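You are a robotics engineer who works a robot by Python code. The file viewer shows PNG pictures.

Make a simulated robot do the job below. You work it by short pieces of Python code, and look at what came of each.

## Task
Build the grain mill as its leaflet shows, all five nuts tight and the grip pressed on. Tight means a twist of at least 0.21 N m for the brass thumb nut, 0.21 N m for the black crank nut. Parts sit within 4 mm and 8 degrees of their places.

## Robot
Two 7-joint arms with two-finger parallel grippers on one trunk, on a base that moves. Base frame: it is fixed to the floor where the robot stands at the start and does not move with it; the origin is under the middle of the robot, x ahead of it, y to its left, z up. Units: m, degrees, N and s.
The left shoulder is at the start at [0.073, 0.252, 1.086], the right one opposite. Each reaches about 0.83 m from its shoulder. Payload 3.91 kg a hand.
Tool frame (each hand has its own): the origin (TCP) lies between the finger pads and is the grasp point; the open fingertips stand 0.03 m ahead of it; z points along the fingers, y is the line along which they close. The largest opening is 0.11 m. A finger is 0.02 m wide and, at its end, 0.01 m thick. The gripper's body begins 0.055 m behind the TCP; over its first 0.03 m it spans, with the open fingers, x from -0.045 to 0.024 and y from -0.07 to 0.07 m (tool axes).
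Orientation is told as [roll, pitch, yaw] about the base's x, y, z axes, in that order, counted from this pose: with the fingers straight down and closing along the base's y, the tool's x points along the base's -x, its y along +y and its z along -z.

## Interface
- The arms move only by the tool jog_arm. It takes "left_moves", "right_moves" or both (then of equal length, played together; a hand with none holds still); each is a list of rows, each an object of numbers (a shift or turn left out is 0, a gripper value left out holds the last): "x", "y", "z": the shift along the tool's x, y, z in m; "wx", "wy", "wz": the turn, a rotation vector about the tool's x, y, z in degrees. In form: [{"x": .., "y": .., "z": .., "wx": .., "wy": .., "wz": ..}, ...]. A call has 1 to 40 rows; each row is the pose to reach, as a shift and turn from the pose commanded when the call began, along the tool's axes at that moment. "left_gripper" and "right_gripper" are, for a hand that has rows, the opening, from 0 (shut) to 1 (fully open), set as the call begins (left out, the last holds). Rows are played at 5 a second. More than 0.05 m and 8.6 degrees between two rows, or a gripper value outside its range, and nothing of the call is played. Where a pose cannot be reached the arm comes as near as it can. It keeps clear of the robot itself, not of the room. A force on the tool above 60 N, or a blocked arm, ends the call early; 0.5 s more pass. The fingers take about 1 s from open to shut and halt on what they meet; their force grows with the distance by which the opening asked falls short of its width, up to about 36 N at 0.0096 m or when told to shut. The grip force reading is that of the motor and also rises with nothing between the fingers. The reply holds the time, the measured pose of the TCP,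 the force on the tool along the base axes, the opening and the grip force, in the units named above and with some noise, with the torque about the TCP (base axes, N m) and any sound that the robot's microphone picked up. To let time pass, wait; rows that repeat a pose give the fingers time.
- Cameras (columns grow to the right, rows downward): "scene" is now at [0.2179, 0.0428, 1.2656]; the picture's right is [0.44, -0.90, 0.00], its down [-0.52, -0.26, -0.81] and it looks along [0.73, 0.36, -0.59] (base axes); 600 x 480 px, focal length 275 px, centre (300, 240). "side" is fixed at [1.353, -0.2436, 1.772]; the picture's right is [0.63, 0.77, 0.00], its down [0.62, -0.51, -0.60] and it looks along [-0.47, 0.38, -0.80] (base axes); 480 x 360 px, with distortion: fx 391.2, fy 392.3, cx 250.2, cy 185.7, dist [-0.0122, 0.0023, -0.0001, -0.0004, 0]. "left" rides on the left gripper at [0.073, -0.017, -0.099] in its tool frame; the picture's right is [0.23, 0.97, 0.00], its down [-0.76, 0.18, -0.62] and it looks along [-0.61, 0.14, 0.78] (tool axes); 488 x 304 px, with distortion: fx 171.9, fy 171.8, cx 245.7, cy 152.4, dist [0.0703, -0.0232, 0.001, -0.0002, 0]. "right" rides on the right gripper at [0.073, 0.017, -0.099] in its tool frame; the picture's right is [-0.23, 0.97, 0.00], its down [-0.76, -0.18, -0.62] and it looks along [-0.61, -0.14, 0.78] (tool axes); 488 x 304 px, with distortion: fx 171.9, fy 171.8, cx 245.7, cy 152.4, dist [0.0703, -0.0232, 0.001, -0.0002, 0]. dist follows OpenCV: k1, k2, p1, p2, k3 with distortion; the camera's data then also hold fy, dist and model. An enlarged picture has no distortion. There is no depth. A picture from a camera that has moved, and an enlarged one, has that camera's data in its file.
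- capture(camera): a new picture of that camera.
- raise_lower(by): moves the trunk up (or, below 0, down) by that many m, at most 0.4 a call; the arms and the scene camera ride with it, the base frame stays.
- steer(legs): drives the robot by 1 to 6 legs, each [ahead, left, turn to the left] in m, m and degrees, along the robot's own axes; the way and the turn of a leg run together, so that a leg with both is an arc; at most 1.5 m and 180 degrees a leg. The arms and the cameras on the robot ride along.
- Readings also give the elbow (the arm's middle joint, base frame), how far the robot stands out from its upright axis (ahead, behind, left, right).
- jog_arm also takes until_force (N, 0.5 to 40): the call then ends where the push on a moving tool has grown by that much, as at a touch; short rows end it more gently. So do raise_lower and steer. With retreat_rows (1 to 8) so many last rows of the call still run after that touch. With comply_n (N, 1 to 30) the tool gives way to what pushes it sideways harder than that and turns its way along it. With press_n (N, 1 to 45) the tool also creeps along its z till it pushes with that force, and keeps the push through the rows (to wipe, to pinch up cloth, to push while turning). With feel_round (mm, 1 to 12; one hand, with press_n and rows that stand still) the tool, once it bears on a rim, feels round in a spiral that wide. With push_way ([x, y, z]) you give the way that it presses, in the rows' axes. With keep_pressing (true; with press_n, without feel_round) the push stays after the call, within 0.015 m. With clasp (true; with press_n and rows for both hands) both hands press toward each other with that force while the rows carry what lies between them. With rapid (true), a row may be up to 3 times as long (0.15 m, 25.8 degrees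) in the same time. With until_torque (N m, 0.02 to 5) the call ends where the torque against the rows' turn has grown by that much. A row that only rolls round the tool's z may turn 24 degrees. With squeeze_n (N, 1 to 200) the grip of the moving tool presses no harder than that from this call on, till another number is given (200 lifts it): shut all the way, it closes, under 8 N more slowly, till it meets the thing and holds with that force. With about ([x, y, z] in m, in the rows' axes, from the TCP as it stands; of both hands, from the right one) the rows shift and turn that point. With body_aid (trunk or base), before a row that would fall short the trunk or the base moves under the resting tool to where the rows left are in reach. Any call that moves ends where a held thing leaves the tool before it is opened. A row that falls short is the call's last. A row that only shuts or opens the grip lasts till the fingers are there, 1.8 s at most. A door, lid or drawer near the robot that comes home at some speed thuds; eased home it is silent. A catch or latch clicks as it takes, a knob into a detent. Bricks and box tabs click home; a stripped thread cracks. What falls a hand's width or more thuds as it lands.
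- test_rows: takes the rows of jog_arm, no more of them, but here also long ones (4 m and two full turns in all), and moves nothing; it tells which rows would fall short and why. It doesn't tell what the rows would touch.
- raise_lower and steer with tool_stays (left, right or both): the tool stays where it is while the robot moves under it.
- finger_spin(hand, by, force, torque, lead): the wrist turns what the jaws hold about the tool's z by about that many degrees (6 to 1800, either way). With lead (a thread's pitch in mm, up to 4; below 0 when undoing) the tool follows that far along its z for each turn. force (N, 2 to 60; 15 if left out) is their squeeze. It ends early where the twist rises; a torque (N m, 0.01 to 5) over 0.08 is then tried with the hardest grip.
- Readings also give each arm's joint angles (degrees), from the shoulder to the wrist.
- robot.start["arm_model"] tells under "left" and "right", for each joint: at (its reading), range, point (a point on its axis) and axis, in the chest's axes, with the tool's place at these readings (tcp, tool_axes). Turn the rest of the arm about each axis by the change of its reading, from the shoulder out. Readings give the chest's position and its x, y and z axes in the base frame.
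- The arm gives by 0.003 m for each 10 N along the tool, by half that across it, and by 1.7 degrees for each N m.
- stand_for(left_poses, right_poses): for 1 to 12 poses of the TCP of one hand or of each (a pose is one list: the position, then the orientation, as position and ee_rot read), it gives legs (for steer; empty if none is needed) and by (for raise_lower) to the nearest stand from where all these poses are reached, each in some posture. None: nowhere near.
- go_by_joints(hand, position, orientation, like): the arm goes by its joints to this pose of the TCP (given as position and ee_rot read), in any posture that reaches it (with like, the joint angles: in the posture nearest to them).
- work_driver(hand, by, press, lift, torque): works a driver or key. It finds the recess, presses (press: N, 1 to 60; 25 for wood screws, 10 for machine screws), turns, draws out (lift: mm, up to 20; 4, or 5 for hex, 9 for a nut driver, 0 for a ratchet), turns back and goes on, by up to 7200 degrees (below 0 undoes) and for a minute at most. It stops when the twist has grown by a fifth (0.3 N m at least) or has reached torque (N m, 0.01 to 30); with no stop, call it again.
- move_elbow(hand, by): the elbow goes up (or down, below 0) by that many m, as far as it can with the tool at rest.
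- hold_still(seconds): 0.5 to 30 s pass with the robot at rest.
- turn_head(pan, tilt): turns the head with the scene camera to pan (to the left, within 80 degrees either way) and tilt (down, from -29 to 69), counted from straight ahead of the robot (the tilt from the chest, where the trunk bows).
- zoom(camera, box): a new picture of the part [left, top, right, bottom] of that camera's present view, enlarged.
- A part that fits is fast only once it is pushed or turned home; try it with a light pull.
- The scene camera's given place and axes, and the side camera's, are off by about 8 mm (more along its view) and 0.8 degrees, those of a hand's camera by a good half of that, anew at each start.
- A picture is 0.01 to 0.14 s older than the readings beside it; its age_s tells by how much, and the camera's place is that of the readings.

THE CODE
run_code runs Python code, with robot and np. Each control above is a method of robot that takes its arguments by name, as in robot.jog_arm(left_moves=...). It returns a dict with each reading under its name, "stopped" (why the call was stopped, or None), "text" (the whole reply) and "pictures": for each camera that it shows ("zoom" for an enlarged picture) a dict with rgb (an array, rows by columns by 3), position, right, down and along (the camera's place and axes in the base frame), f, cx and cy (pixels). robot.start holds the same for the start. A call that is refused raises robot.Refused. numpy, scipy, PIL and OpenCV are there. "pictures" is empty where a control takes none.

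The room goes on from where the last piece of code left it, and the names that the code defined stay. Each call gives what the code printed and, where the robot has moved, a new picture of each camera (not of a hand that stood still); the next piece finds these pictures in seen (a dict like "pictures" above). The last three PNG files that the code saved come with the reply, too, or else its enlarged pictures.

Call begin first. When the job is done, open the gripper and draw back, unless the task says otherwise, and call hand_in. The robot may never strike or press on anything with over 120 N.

Request:
begin()

```text
The code runs in /workdir/runs/start0.
t: 0.0
left_position: [0.5161, 0.2015, 1.1861]
left_ee_rot: [0.0, -0.2, 0.1]
left_contact_force: [0.1, 0.3, 0.1]
left_moment: [0.0, 0.01, 0.01]
left_gripper_width: 0.11
left_gripper_force: 0.0
left_joint angles: [150.2, 32.2, -83.9, 79.1, -67.9, 115.2, -126.7]
left_elbow: [0.3301, 0.4011, 1.2352]
right_position: [0.3918, -0.1815, 1.1611]
right_ee_rot: [-0.1, 0.0, 0.0]
right_contact_force: [0.1, 0.9, 1.1]
right_moment: [-0.01, -0.02, 0.0]
right_gripper_width: 0.1099
right_gripper_force: 0.0
right_joint angles: [144.8, 39.9, -70.1, 108.9, -58.2, 115.2, -100.3]
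right_elbow: [0.3207, -0.4438, 1.2065]
trunk travel left (down, up): [-0.35, 0.164]
robot x, y, heading: [0.0012, 0.002, 0.1]
stands out: [0.568, 0.306, 0.476, 0.516]
chest position: [0.0558, 0.0001, 1.0968]
chest axes: [[0.8595, 0.0, -0.5112], [0.0, 1.0, 0.0], [0.5112, 0.0, 0.8595]]
head pan, tilt: [26.4, 35.8]
at 0 s; pictures: scene, right, left, side
```

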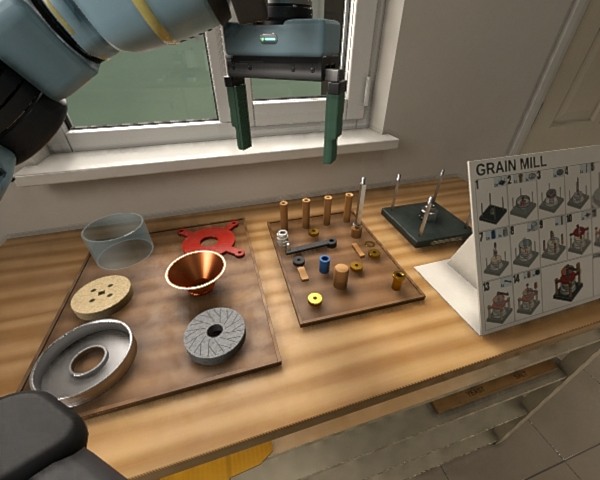

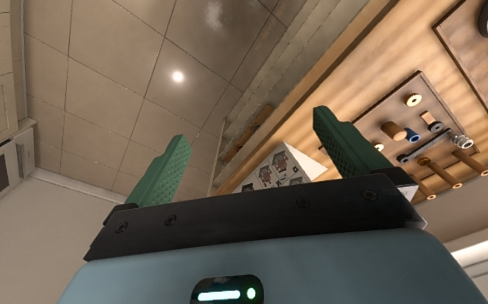

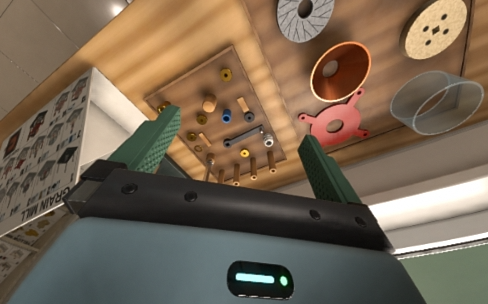

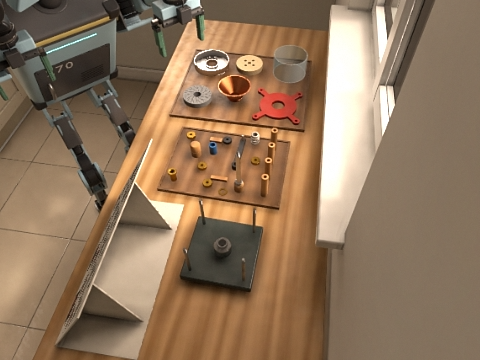

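```python
import numpy as np
from PIL import Image
print(robot.start.keys())
print(robot.start['arm_model'])
r=robot.turn_head(pan=-20,tilt=30)
print(r['text'])
r=robot.capture(camera='scene')
p=r['pictures']['scene']
print({k:v for k,v in p.items() if k!='rgb'})
```

```text
dict_keys(['stopped', 'text', 't', 'left_position', 'left_ee_rot', 'left_contact_force', 'left_moment', 'left_gripper_width', 'left_gripper_force', 'left_joint angles', 'left_elbow', 'right_position', 'right_ee_rot', 'right_contact_force', 'right_moment', 'right_gripper_width', 'right_gripper_force', 'right_joint angles', 'right_elbow', 'trunk travel left (down, up)', 'robot x, y, heading', 'stands out', 'chest position', 'chest axes', 'head pan, tilt', 'pictures', 'arm_model'])
{'left': {'at': [150.23, 32.22, -83.91, 79.14, -67.87, 115.16, -126.71], 'range': [[-66.0, 170.0], [-23.0, 147.0], [-147.0, 147.0], [2.0, 144.0], [-164.0, 164.0], [-115.0, 115.0], [-172.0, 172.0]], 'point': [[0.02, 0.182, 0.0], [0.02, 0.252, 0.0], [0.0619, 0.3052, 0.0733], [0.1649, 0.4042, 0.2598], [0.2006, 0.3534, 0.3416], [0.2522, 0.2018, 0.4758], [0.2804, 0.2018, 0.4286]], 'axis': [[0.0, -1.0, 0.0], [-0.8681, 0.0, 0.4965], [-0.42, -0.5332, -0.7344], [0.8913, -0.0898, -0.4445], [-0.2472, 0.7256, -0.6422], [0.688, 0.5981, 0.4111], [-0.5125, -0.0006, 0.8587]], 'slides': [False, False, False, False, False, False, False], 'tcp': [0.3496, 0.2019, 0.3126], 'tool_axes': [[-0.8587, -0.0005, -0.5125], [-0.0007, 1.0, 0.0003], [0.5125, 0.0006, -0.8587]]}, 'right': {'at': [144.8, 39.87, -70.07, 108.95, -58.21, 115.16, -100.27], 'range': [[-66.0, 170.0], [-23.0, 147.0], [-147.0, 147.0], [2.0, 144.0], [-164.0, 164.0], [-115.0, 115.0], [-172.0, 172.0]], 'point': [[0.02, -0.182, 0.0], [0.02, -0.252, 0.0], [0.0642, -0.316, 0.0626], [0.1693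, -0.4437, 0.2294], [0.1748, -0.3673, 0.2979], [0.1584, -0.1813, 0.3915], [0.1865, -0.1813, 0.3442]], 'axis': [[0.0, -1.0, 0.0], [0.8171, 0.0, -0.5765], [0.4425, -0.641, 0.6271], [-0.8941, -0.2617, 0.3634], [-0.0786, 0.8906, 0.448], [-0.8457, 0.1783, -0.5029], [0.5111, 0.0, -0.8595]], 'slides': [False, False, False, False, False, False, False], 'tcp': [0.2555, -0.1813, 0.2282], 'tool_axes': [[-0.8595, 0.0, -0.5111], [0.0, 1.0, 0.0], [0.5111, 0.0, -0.8595]]}}
t: 1.5
left_position: [0.5161, 0.2015, 1.1861]
left_ee_rot: [0.0, -0.2, 0.1]
left_contact_force: [0.2, -0.1, 1.4]
left_moment: [0.02, -0.02, 0.0]
left_gripper_width: 0.11
left_gripper_force: 0.0
left_joint angles: [150.2, 32.2, -83.9, 79.1, -67.9, 115.2, -126.7]
left_elbow: [0.3301, 0.4011, 1.2352]
right_position: [0.3918, -0.1815, 1.1611]
right_ee_rot: [-0.1, 0.0, 0.0]
right_contact_force: [-0.4, -1.2, -0.7]
right_moment: [-0.01, -0.01, -0.02]
right_gripper_width: 0.1099
right_gripper_force: 0.2
right_joint angles: [144.8, 39.9, -70.1, 108.9, -58.2, 115.2, -100.3]
right_elbow: [0.3207, -0.4438, 1.2065]
trunk travel left (down, up): [-0.35, 0.164]
robot x, y, heading: [0.0012, 0.002, 0.1]
stands out: [0.568, 0.306, 0.476, 0.516]
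chest position: [0.0558, 0.0001, 1.0968]
chest axes: [[0.8595, 0.0, -0.5112], [0.0, 1.0, 0.0], [0.5112, 0.0, 0.8595]]
head pan, tilt: [-19.8, 30.0]
{'position': array([ 0.2255, -0.0337,  1.2756]), 'right': array([-0.3395, -0.9406,  0.    ]), 'down': array([-0.4704,  0.1698, -0.8659]), 'along': array([ 0.8145, -0.294 , -0.5001]), 'f': 275.3, 'cx': 300.0, 'cy': 240.0, 'age_s': 0.034}
at 2 s; pictures: scene, side
```

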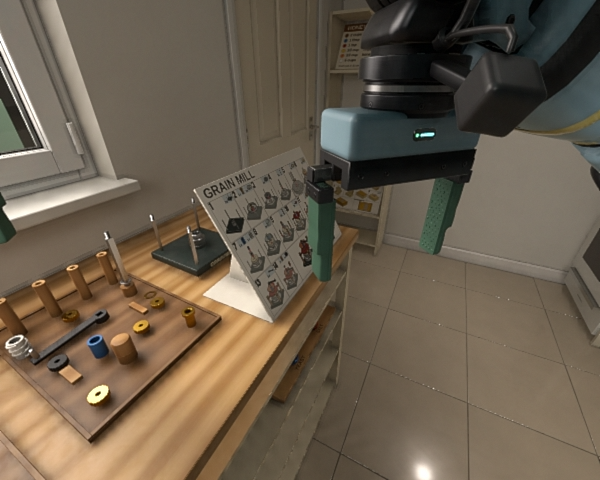

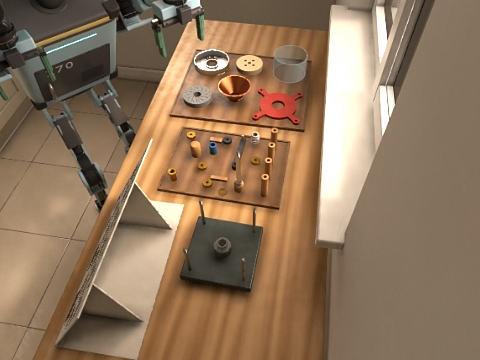

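```python
r=robot.turn_head(pan=0,tilt=30)
r=robot.capture(camera='scene')
def save(p,name,scale=1):
    im=Image.fromarray(np.asarray(p['rgb']).astype(np.uint8))
    if scale!=1: im=im.resize((int(im.width*scale),int(im.height*scale)),Image.LANCZOS)
    im.save(name)
z=robot.zoom(camera='scene',box=[300,140,460,320])
print({k:v for k,v in z['pictures']['zoom'].items() if k!='rgb'}, z['pictures']['zoom']['rgb'].shape)
```

```text
{'position': array([2.3140e-01, 1.0000e-04, 1.2756e+00]), 'right': array([ 9.e-04, -1.e+00,  0.e+00]), 'down': array([-5.002e-01, -4.000e-04, -8.659e-01]), 'along': array([ 8.659e-01,  7.000e-04, -5.002e-01]), 'f': 734.3, 'cx': 86.7, 'cy': 266.7, 'age_s': 0.029} (480, 600, 3)
at 3 s; pictures: scene, side, 007_zoom.png
```

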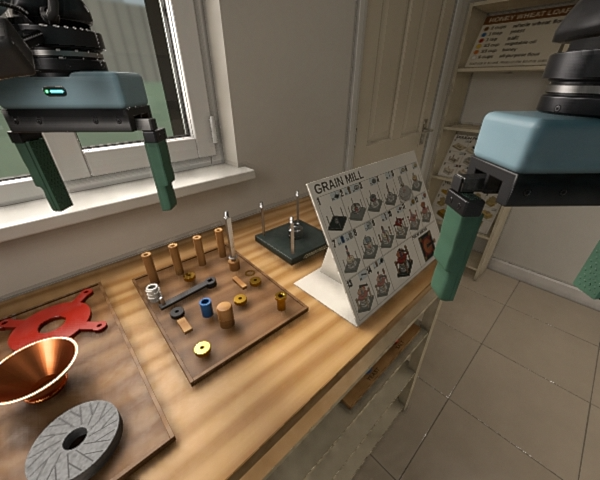

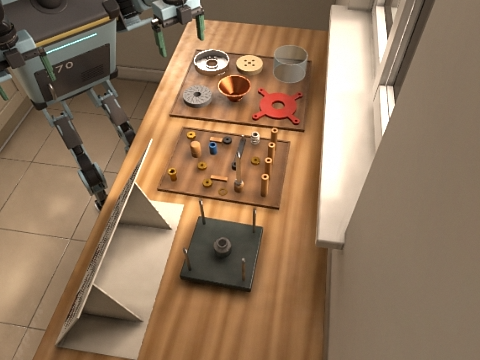

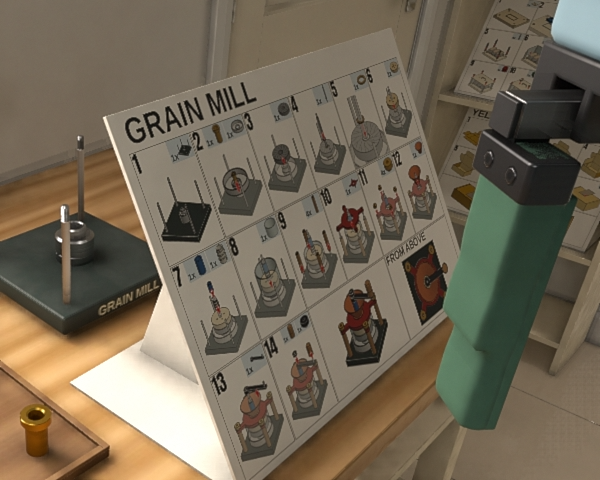

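```python
import cv2, time
from scipy.spatial.transform import Rotation as Rot
np.set_printoptions(precision=4,suppress=True,linewidth=150)
def cam(name):
    return robot.capture(camera=name)['pictures'][name]
def ray(p,u,v):
    f=p['f']; fy=p.get('fy',f)
    if p.get('dist') is not None:
        K=np.array([[f,0,p['cx']],[0,fy,p['cy']],[0,0,1.]])
        xy=cv2.undistortPointsIter(np.array([[[u,v]]],float),K,np.array(p['dist'],float),None,None,(3,50,1e-9))[0,0]
    else:
        xy=np.array([(u-p['cx'])/f,(v-p['cy'])/fy])
    d=np.array(p['right'])*xy[0]+np.array(p['down'])*xy[1]+np.array(p['along'])
    return np.array(p['position'],float), d/np.linalg.norm(d)
def onz(p,u,v,z):
    o,d=ray(p,u,v); return o+d*(z-o[2])/d[2]
def proj(p,X):
    X=np.atleast_2d(np.array(X,float))-np.array(p['position'])
    c=np.stack([X@np.array(p['right']),X@np.array(p['down']),X@np.array(p['along'])],1)
    f=p['f']; fy=p.get('fy',f)
    K=np.array([[f,0,p['cx']],[0,fy,p['cy']],[0,0,1.]])
    D=np.array(p['dist'],float) if p.get('dist') is not None else np.zeros(5)
    uv,_=cv2.projectPoints(c.reshape(-1,1,3),np.zeros(3),np.zeros(3),K,D)
    return uv.reshape(-1,2)
def tri(obs):
    A=np.zeros((3,3));b=np.zeros(3);R=[]
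    for p,u,v in obs:
        o,d=ray(p,u,v);M=np.eye(3)-np.outer(d,d);A+=M;b+=M@o;R.append((o,M))
    X=np.linalg.solve(A,b)
    return X,[round(float(np.linalg.norm(M@(X-o))),4) for o,M in R]
S0=robot.start['pictures']
for k in S0: print(k,{a:b for a,b in S0[k].items() if a!='rgb'})
sc=S0['scene'];sd=S0['side']
print('thumb',tri([(sc,315,298),(sd,191,134),(S0['left'],226,74),(S0['right'],414,100)]))
print('tray corner',tri([(sc,302,327),(sd,183,127)]))
print('tray corner',tri([(sc,425,298),(sd,158,190)]))
print('tray corner',tri([(sc,281,365),(sd,170,115)]))
print('hub',tri([(sc,430,208),(sd,222,243)]))
zt=0.85
for uv in [(193,20),(328,28),(150,130),(60,320),(305,355),(322,200)]: print(uv,onz(sd,*uv,zt))
```

```text
scene {'position': array([0.2179, 0.0428, 1.2656]), 'right': array([ 0.4449, -0.8956,  0.    ]), 'down': array([-0.5245, -0.2605, -0.8106]), 'along': array([ 0.726 ,  0.3606, -0.5856]), 'f': 275.3, 'cx': 300.0, 'cy': 240.0, 'age_s': 0.028}
right {'position': array([ 0.3178, -0.1616,  1.2615]), 'right': array([ 0.2278,  0.9737, -0.0009]), 'down': array([ 0.7621, -0.1777,  0.6227]), 'along': array([ 0.6061, -0.1425, -0.7825]), 'f': 171.9, 'cx': 245.7, 'cy': 152.4, 'fy': 171.8, 'dist': array([ 0.0703, -0.0232,  0.001 , -0.0002,  0.    ]), 'model': 'radial', 'age_s': 0.017}
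left {'position': array([0.4437, 0.1836, 1.2862]), 'right': array([-0.2281,  0.9736,  0.0017]), 'down': array([0.76  , 0.177 , 0.6253]), 'along': array([ 0.6086,  0.144 , -0.7803]), 'f': 171.9, 'cx': 245.7, 'cy': 152.4, 'fy': 171.8, 'dist': array([ 0.0703, -0.0232,  0.001 , -0.0002,  0.    ]), 'model': 'radial', 'age_s': 0.02}
side {'position': array([ 1.353 , -0.2436,  1.772 ]), 'right': array([0.6329, 0.7742, 0.    ]), 'down': array([ 0.619 , -0.506 , -0.6007]), 'along': array([-0.4651,  0.3802, -0.7995]), 'f': 391.2, 'cx': 250.2, 'cy': 185.7, 'fy': 392.3, 'dist': array([-0.0122,  0.0023, -0.0001, -0.0004,  0.    ]), 'model': 'radial', 'age_s': 0.098}
thumb (array([0.5539, 0.1691, 0.8747]), [0.0082, 0.0023, 0.0043, 0.0032])
tray corner (array([0.4921, 0.1743, 0.8557]), [0.0008, 0.0008])
tray corner (array([ 0.6616, -0.0183,  0.8534]), [0.0064, 0.0064])
tray corner (array([0.4147, 0.1727, 0.8544]), [0.0012, 0.0012])
hub (array([0.943 , 0.0105, 0.9057]), [0.0093, 0.0093])
(193, 20) [-0.0333  0.5698  0.85  ]
(328, 28) [0.38   0.9779 0.85  ]
(150, 130) [0.4296 0.0839 0.85  ]
(60, 320) [ 0.8387 -0.4007  0.85  ]
(305, 355) [ 1.2587 -0.0086  0.85  ]
(322, 200) [0.9868 0.322  0.85  ]
at 3 s; pictures: none, as the robot has not moved
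```

```python
r=robot.turn_head(pan=0,tilt=69)
a=cam('scene')
r=robot.turn_head(pan=-60,tilt=60)
b=cam('scene')
r=robot.turn_head(pan=60,tilt=65)
c=cam('scene')
save(a,'a.png');save(b,'b.png')
z=robot.zoom(camera='side',box=[0,0,240,240])
save(z['pictures']['zoom'],'c.png')
```

```text
at 8 s; pictures: scene, side, a.png, b.png, c.png
```

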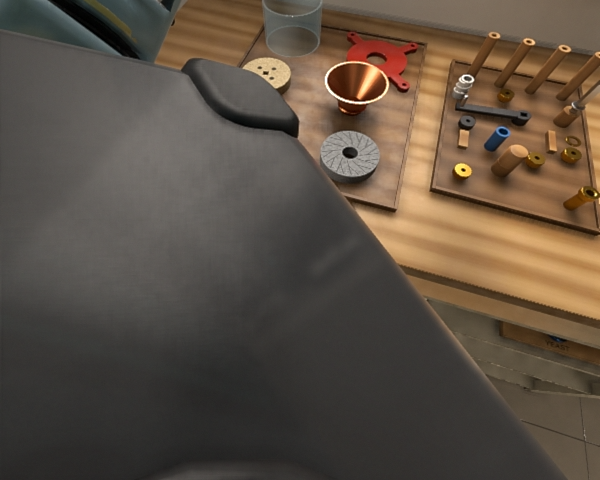

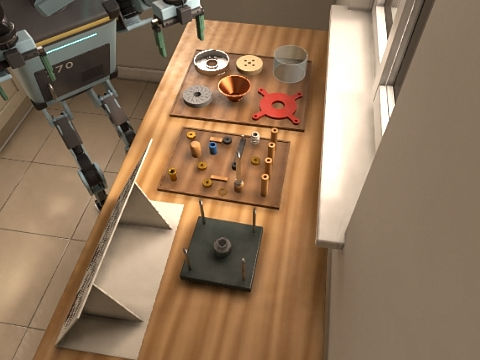

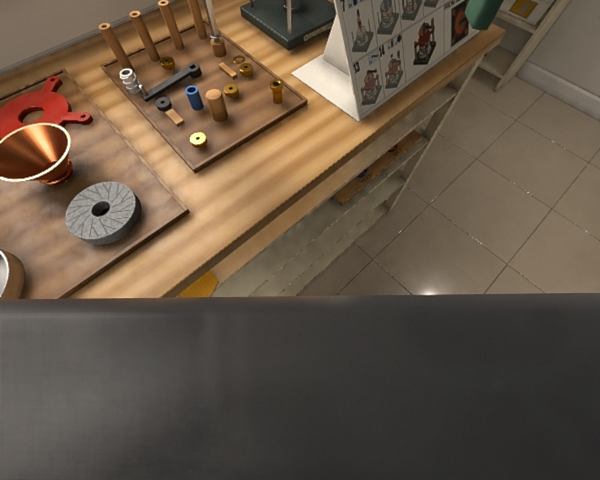

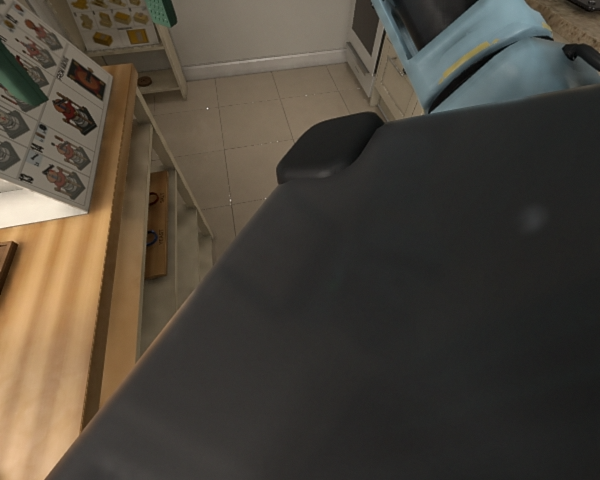

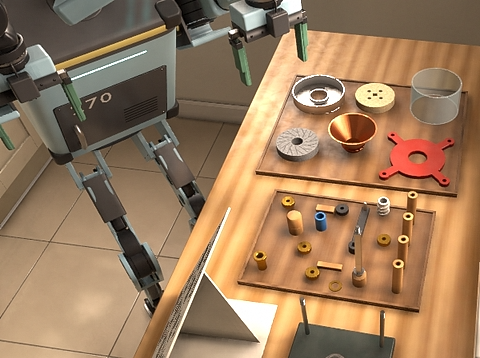

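```python
r=robot.turn_head(pan=0,tilt=30)
a=cam('scene');sd=cam('side')
print('leaf top left',tri([(a,305,183),(sd,151,140)]))
print('leaf top right',tri([(a,414,151),(sd,55,345)]))
print('leaf bot left',onz(a,358,326,0.85))
z=robot.zoom(camera='side',box=[120,110,320,310])['pictures']['zoom']
save(z,'a.png',1.5)
z=robot.zoom(camera='side',box=[160,30,330,150])['pictures']['zoom']
save(z,'b.png',1.5)
r=robot.turn_head(pan=-80,tilt=20)
save(cam('scene'),'c.png')
```

```text
leaf top left (array([ 0.7204, -0.0161,  1.1117]), [0.0075, 0.0075])
leaf top right (array([ 1.0315, -0.351 ,  1.1119]), [0.0288, 0.0288])
leaf bot left [ 0.6234 -0.116   0.85  ]
at 12 s; pictures: scene, side, a.png, b.png, c.png
```

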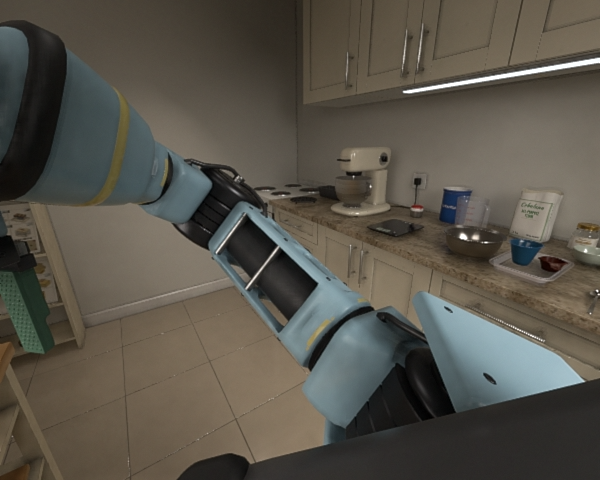

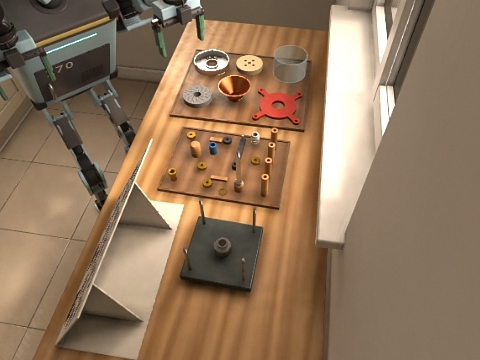

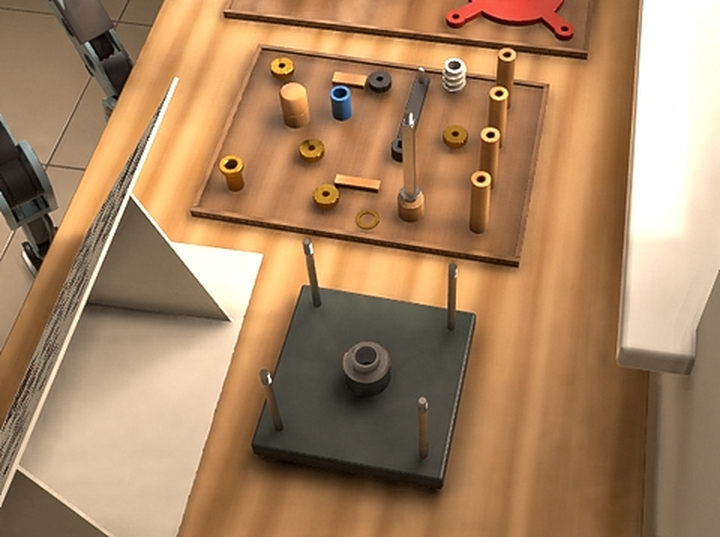

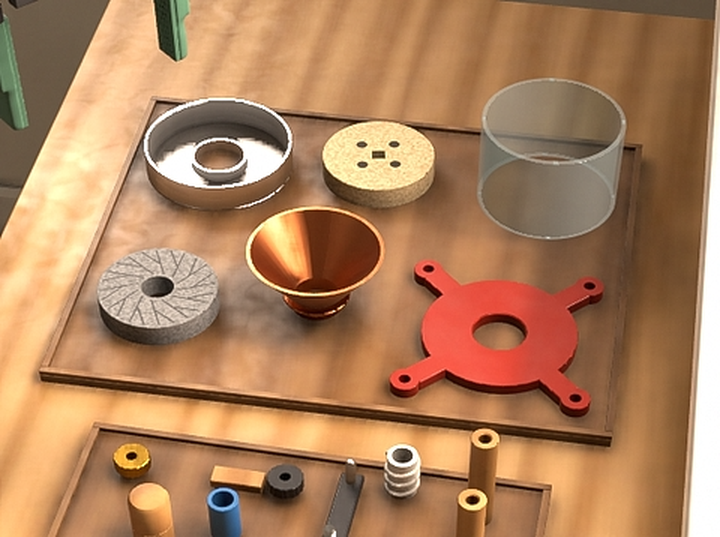

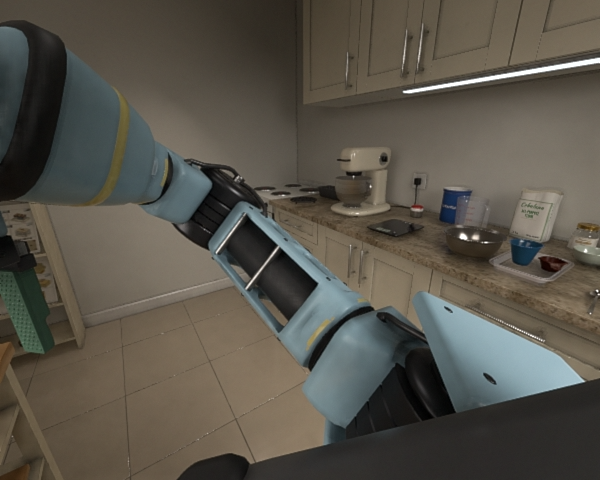

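```python
def brief(r,keys=None):
    for k in (keys or ['stopped','t','left_position','left_ee_rot','right_position','right_ee_rot','trunk travel left (down, up)','robot x, y, heading','stands out','chest position','chest axes']):
        print(k,r.get(k))
r=robot.turn_head(pan=0,tilt=35)
r=robot.raise_lower(by=0.10); brief(r)
r=robot.steer(legs=[[0,0,42],[-0.08,-0.62,0]]); brief(r)
```

```text
stopped None
t 15.6
left_position [0.5166, 0.2014, 1.2859]
left_ee_rot [0.1, -0.2, 0.1]
right_position [0.3937, -0.1814, 1.2603]
right_ee_rot [-0.1, 0.1, 0.0]
trunk travel left (down, up) [-0.45, 0.064]
robot x, y, heading [0.0012, 0.002, 0.1]
stands out [0.569, 0.28, 0.461, 0.511]
chest position [0.0296, 0.001, 1.1968]
chest axes [[0.9337, 0.0, -0.3581], [0.0, 1.0, 0.0], [0.3581, 0.0, 0.9337]]
stopped None
t 23.3
left_position [0.6051, -0.0247, 1.2865]
left_ee_rot [0.1, -0.4, 41.6]
right_position [0.7665, -0.3947, 1.2614]
right_ee_rot [0.0, -0.2, 41.7]
trunk travel left (down, up) [-0.448, 0.066]
robot x, y, heading [0.3525, -0.5186, 41.6]
stands out [0.568, 0.28, 0.46, 0.512]
chest position [0.3749, -0.4978, 1.1976]
chest axes [[0.6979, 0.6207, -0.3572], [-0.6643, 0.7474, 0.0008], [0.2675, 0.2368, 0.934]]
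at 23 s; pictures: scene, right, left, side
```

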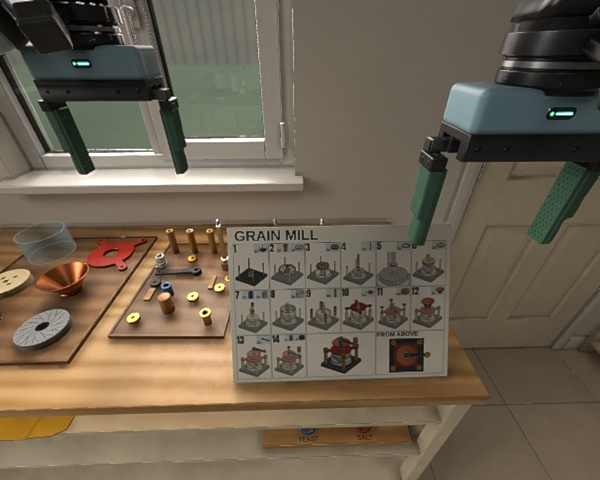

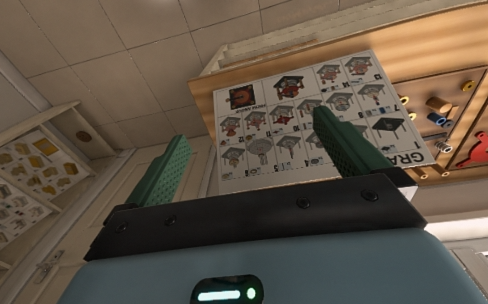

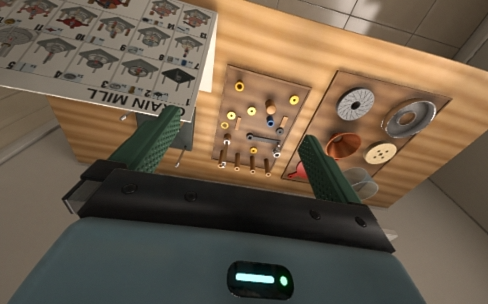

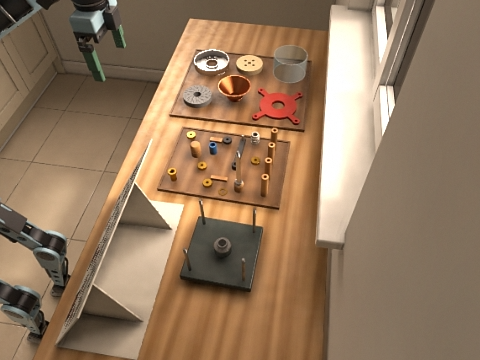

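```python
R0=np.diag([-1.,1,-1])
def rpy2R(e): return Rot.from_euler('xyz',e,degrees=True).as_matrix()@R0
def R2rpy(R): return Rot.from_matrix(R@R0).as_euler('xyz',degrees=True)
LAST={}
def upd(r):
    if 'left_position' in r: LAST.update({k:v for k,v in r.items() if k!='pictures'})
    return r
upd(r)
def pose(h): return np.array(LAST[h+'_position']),rpy2R(LAST[h+'_ee_rot'])
r=upd(robot.jog_arm(right_moves=[{'y':-0.04*i,'z':-0.01*i} for i in range(1,4)])); brief(r)
print(r['pictures'].keys())
robot.turn_head(pan=-6,tilt=45)
a=cam('scene')
```

```text
stopped None
t 24.5
left_position [0.6039, -0.0221, 1.2862]
left_ee_rot [0.1, -0.4, 41.6]
right_position [0.8441, -0.4805, 1.2915]
right_ee_rot [0.0, -0.1, 41.7]
trunk travel left (down, up) [-0.448, 0.066]
robot x, y, heading [0.3524, -0.5183, 41.6]
stands out [0.569, 0.28, 0.462, 0.572]
chest position [0.3746, -0.4968, 1.1962]
chest axes [[0.6974, 0.6198, -0.3599], [-0.6644, 0.7474, -0.0003], [0.2688, 0.2394, 0.933]]
dict_keys([])
at 26 s; pictures: scene, right, side
```

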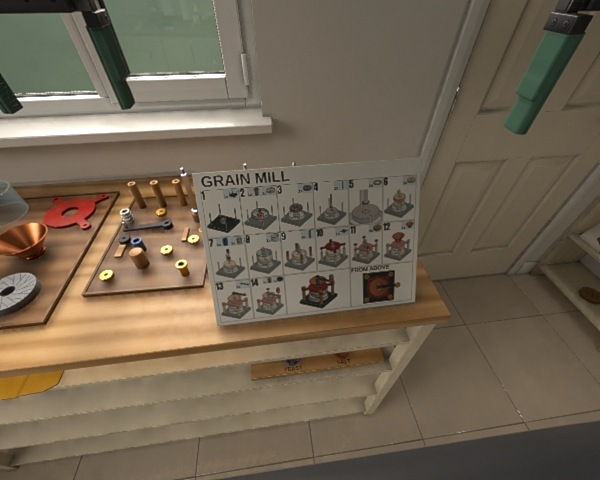

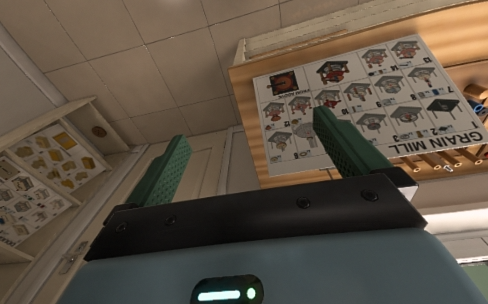

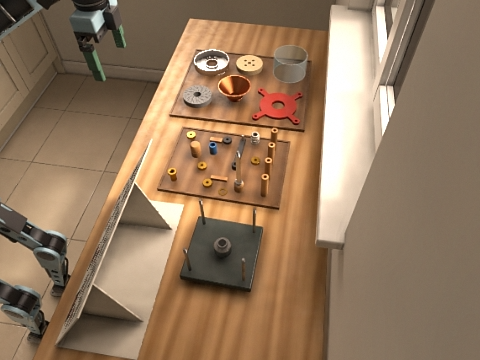

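```python
def zoom(c,box,name=None,scale=1):
    z=robot.zoom(camera=c,box=[int(round(x)) for x in box])['pictures']['zoom']
    if name: save(z,name,scale)
    return z
zoom('scene',[198,175,318,245],'a.png',2)
zoom('scene',[305,165,425,235],'b.png',2)
zoom('scene',[203,220,323,290],'c.png',2)
```

```text
at 26 s; pictures: a.png, b.png, c.png
```

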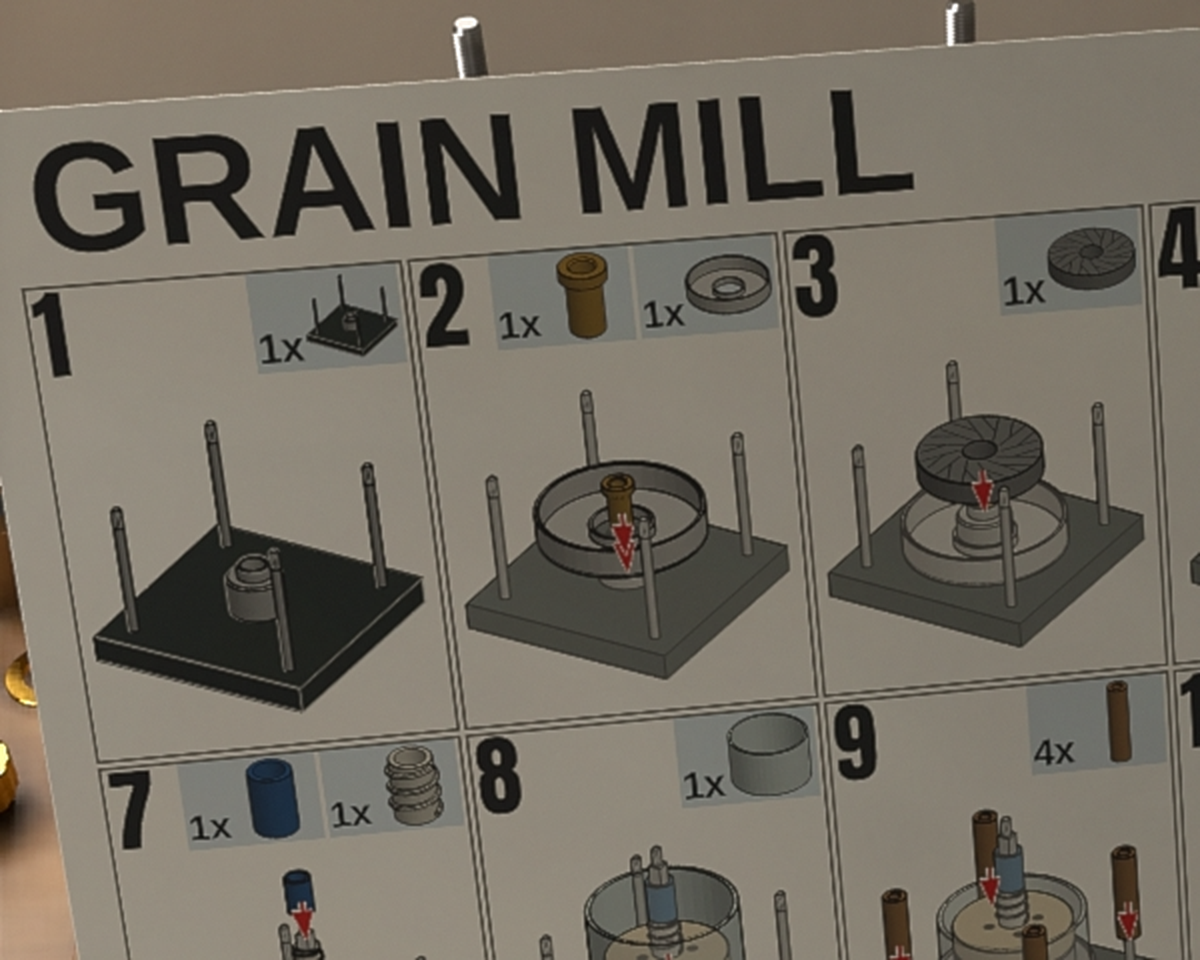

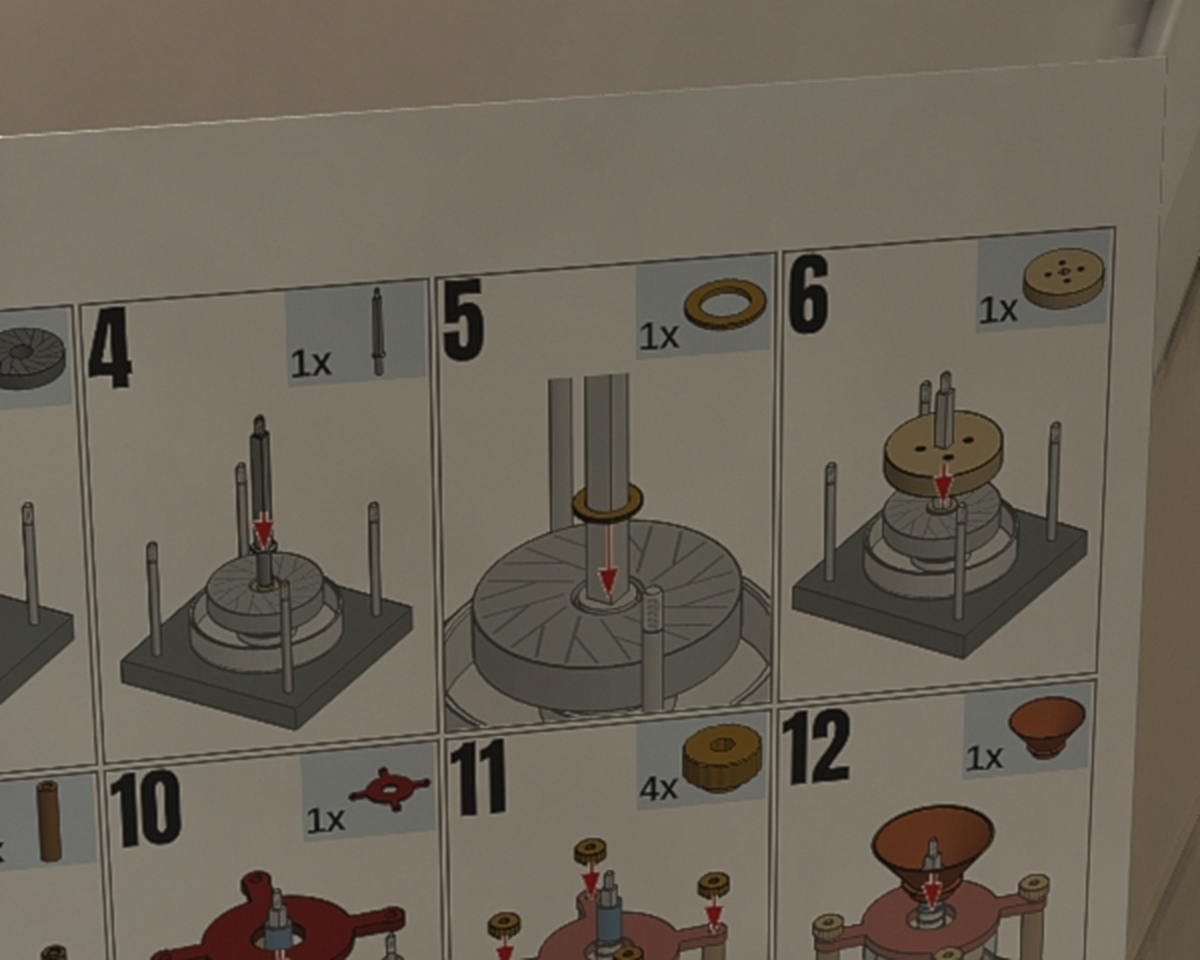

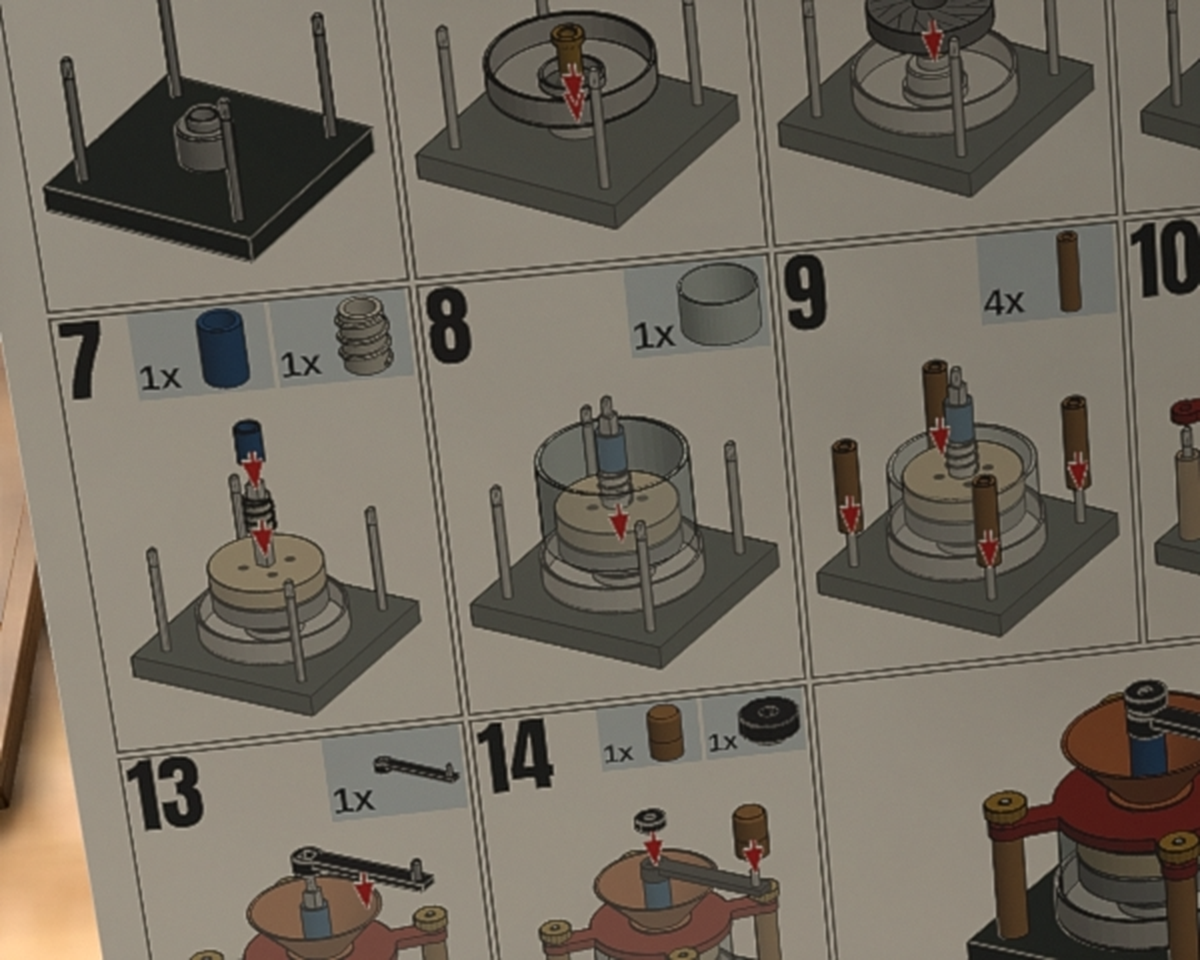

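```python
zoom('scene',[310,212,425,277],'a.png',2)
zoom('scene',[208,265,308,330],'b.png',2)
zoom('scene',[290,255,420,325],'c.png',2)
```

```text
at 26 s; pictures: a.png, b.png, c.png
```

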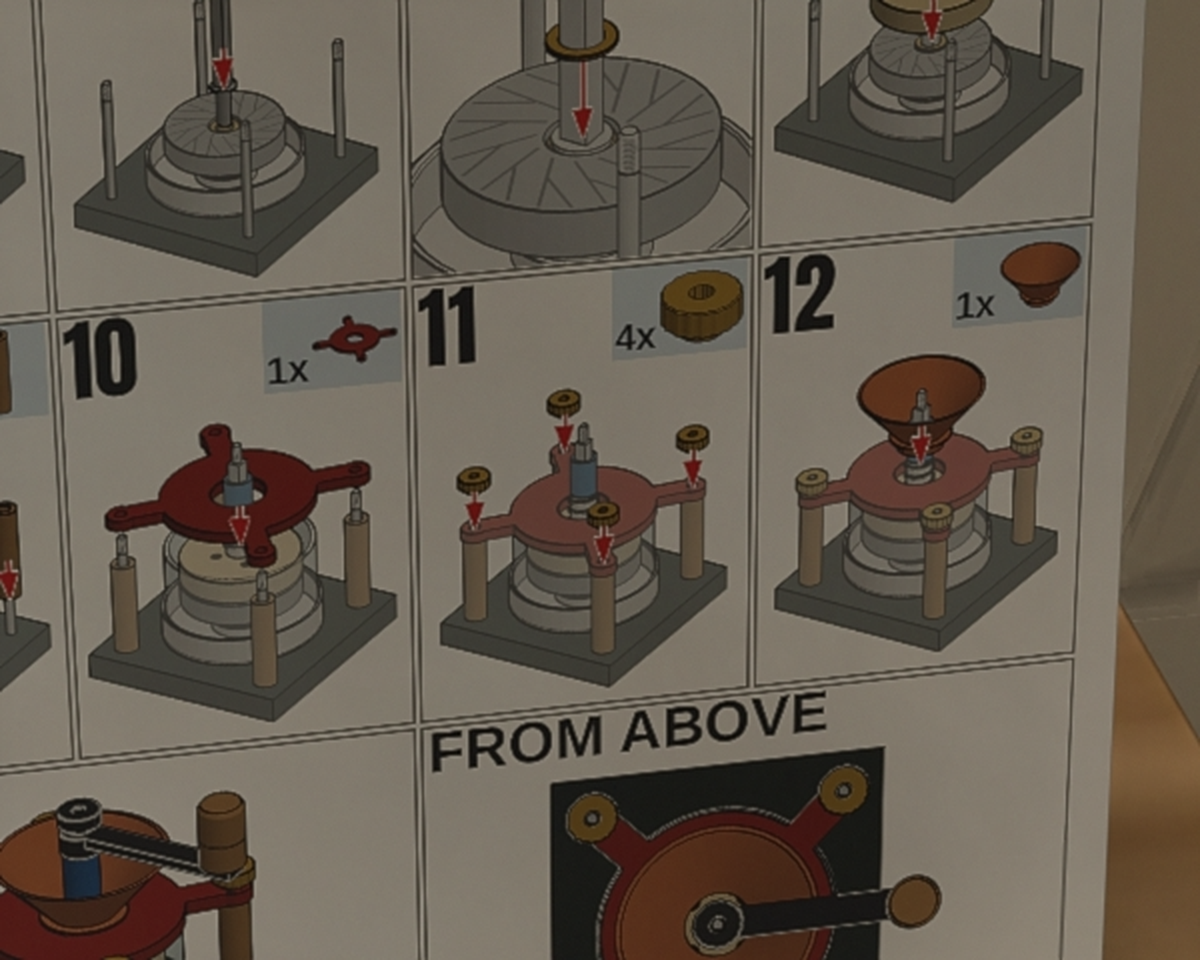

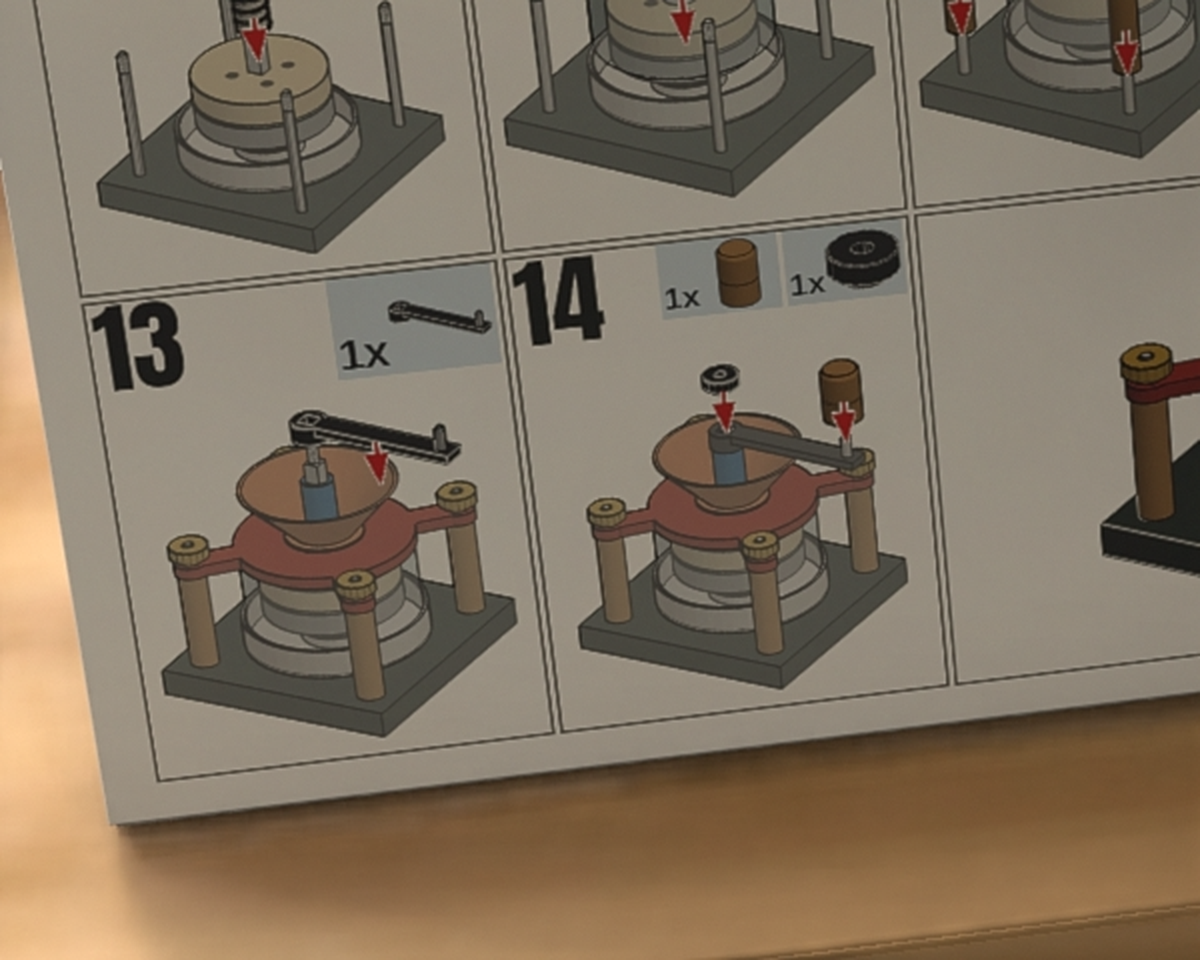

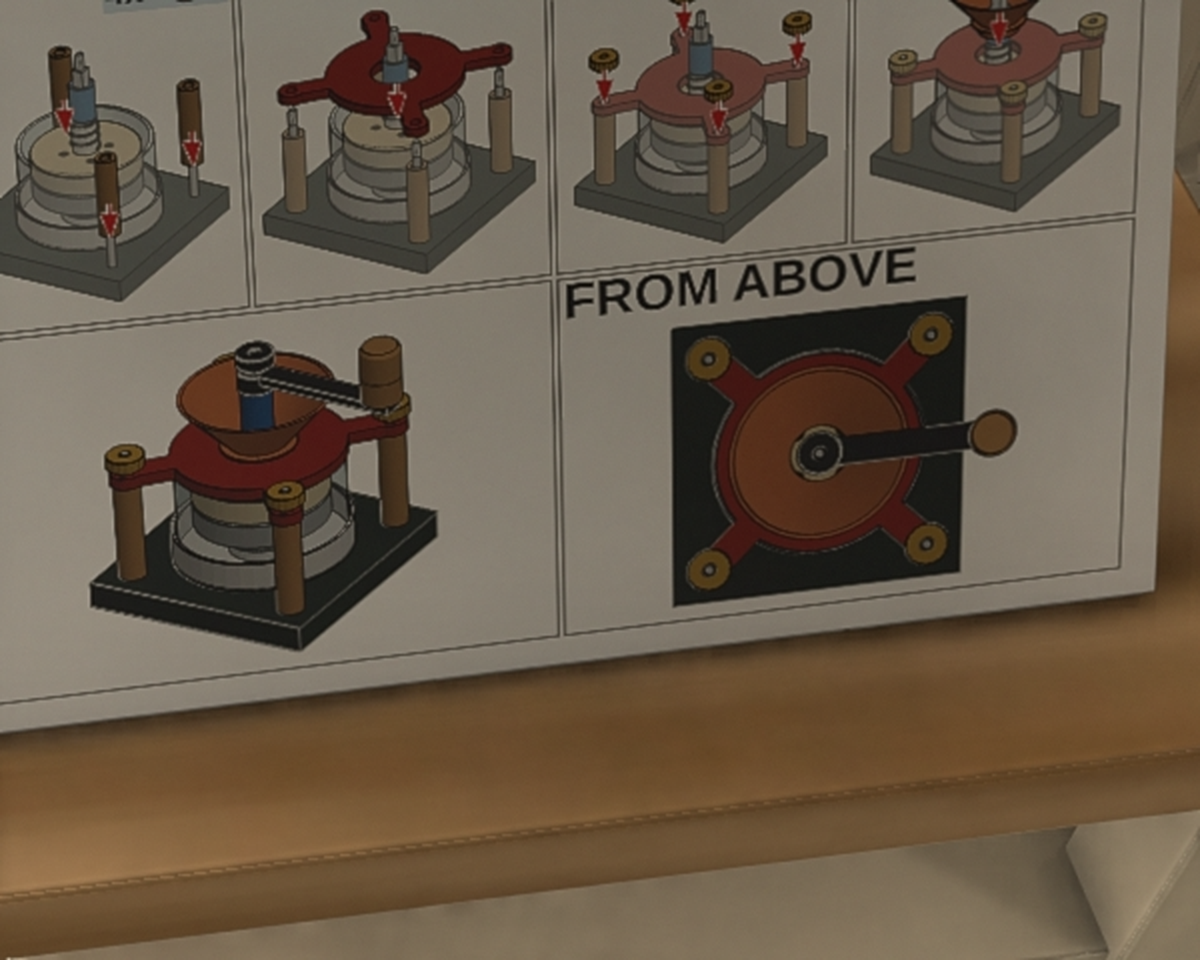

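```python
AM=robot.start['arm_model']
def fk(h,q,cp=None,ca=None):
    m=AM[h]; R=np.eye(3); t=np.zeros(3); pts=[]
    for i in range(7):
        p=np.array(m['point'][i]);a=np.array(m['axis'][i]);a=a/np.linalg.norm(a)
        pts.append(R@p+t)
        Ri=Rot.from_rotvec(a*np.radians(q[i]-m['at'][i])).as_matrix()
        t=R@(p-Ri@p)+t; R=R@Ri
    tcp=R@np.array(m['tcp'])+t; T=R@np.array(m['tool_axes']).T
    cp=np.array(LAST['chest position'] if cp is None else cp); C=np.array(LAST['chest axes'] if ca is None else ca).T
    return C@tcp+cp, C@T, np.array(pts)@C.T+cp
for h in ['left','right']:
    p,T,pts=fk(h,LAST[h+'_joint angles']); print(p,LAST[h+'_position'],R2rpy(T),pts[3],LAST[h+'_elbow'],LAST[h+'_joint angles'])
TH=np.radians(42); U=np.array([np.cos(TH),np.sin(TH),0]); V=np.array([-np.sin(TH),np.cos(TH),0]); Z=np.array([0,0,1.])
def uv(p): p=np.array(p); return np.stack([p@U,p@V,p@Z],-1)
def W(u,v,z): return u*U+v*V+z*Z
print(uv(list(LAST['robot x, y, heading'][:2])+[0]))
z=zoom('side',[0,180,200,360],'a.png',1.5)
robot.turn_head(pan=0,tilt=69)
a=cam('scene')
sd=cam('side')
for px in [(65,292),(45,328)]: print(uv(onz(sd,*px,0.05)))
for zz in (0.3,0.4,0.5): print(uv(onz(sd,62,262,zz)),uv(onz(sd,42,316,zz)))
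```

```text
[ 0.6038 -0.0222  1.2862] [0.6039, -0.0221, 1.2862] [ 0.0791 -0.2613 41.6819] [ 0.3288 -0.0157  1.3355] [0.3297, -0.0162, 1.3357] [139.3, 29.5, -84.1, 72.9, -71.0, 115.3, -131.0]
[ 0.846  -0.4809  1.2923] [0.8441, -0.4805, 1.2915] [ 0.0388  0.0562 41.6719] [ 0.8464 -0.7516  1.3343] [0.8472, -0.7508, 1.3344] [152.7, 54.1, -91.6, 100.7, -57.8, 115.8, -126.2]
[-0.0849 -0.621   0.    ]
[-0.1009 -0.5376  0.05  ]
[-0.1171 -0.7044  0.05  ]
[-0.0315 -0.498   0.3   ] [-0.0096 -0.7197  0.3   ]
[ 0.0279 -0.538   0.4   ] [ 0.0483 -0.7446  0.4   ]
[ 0.0872 -0.578   0.5   ] [ 0.1062 -0.7695  0.5   ]
at 27 s; pictures: scene, side, a.png
```

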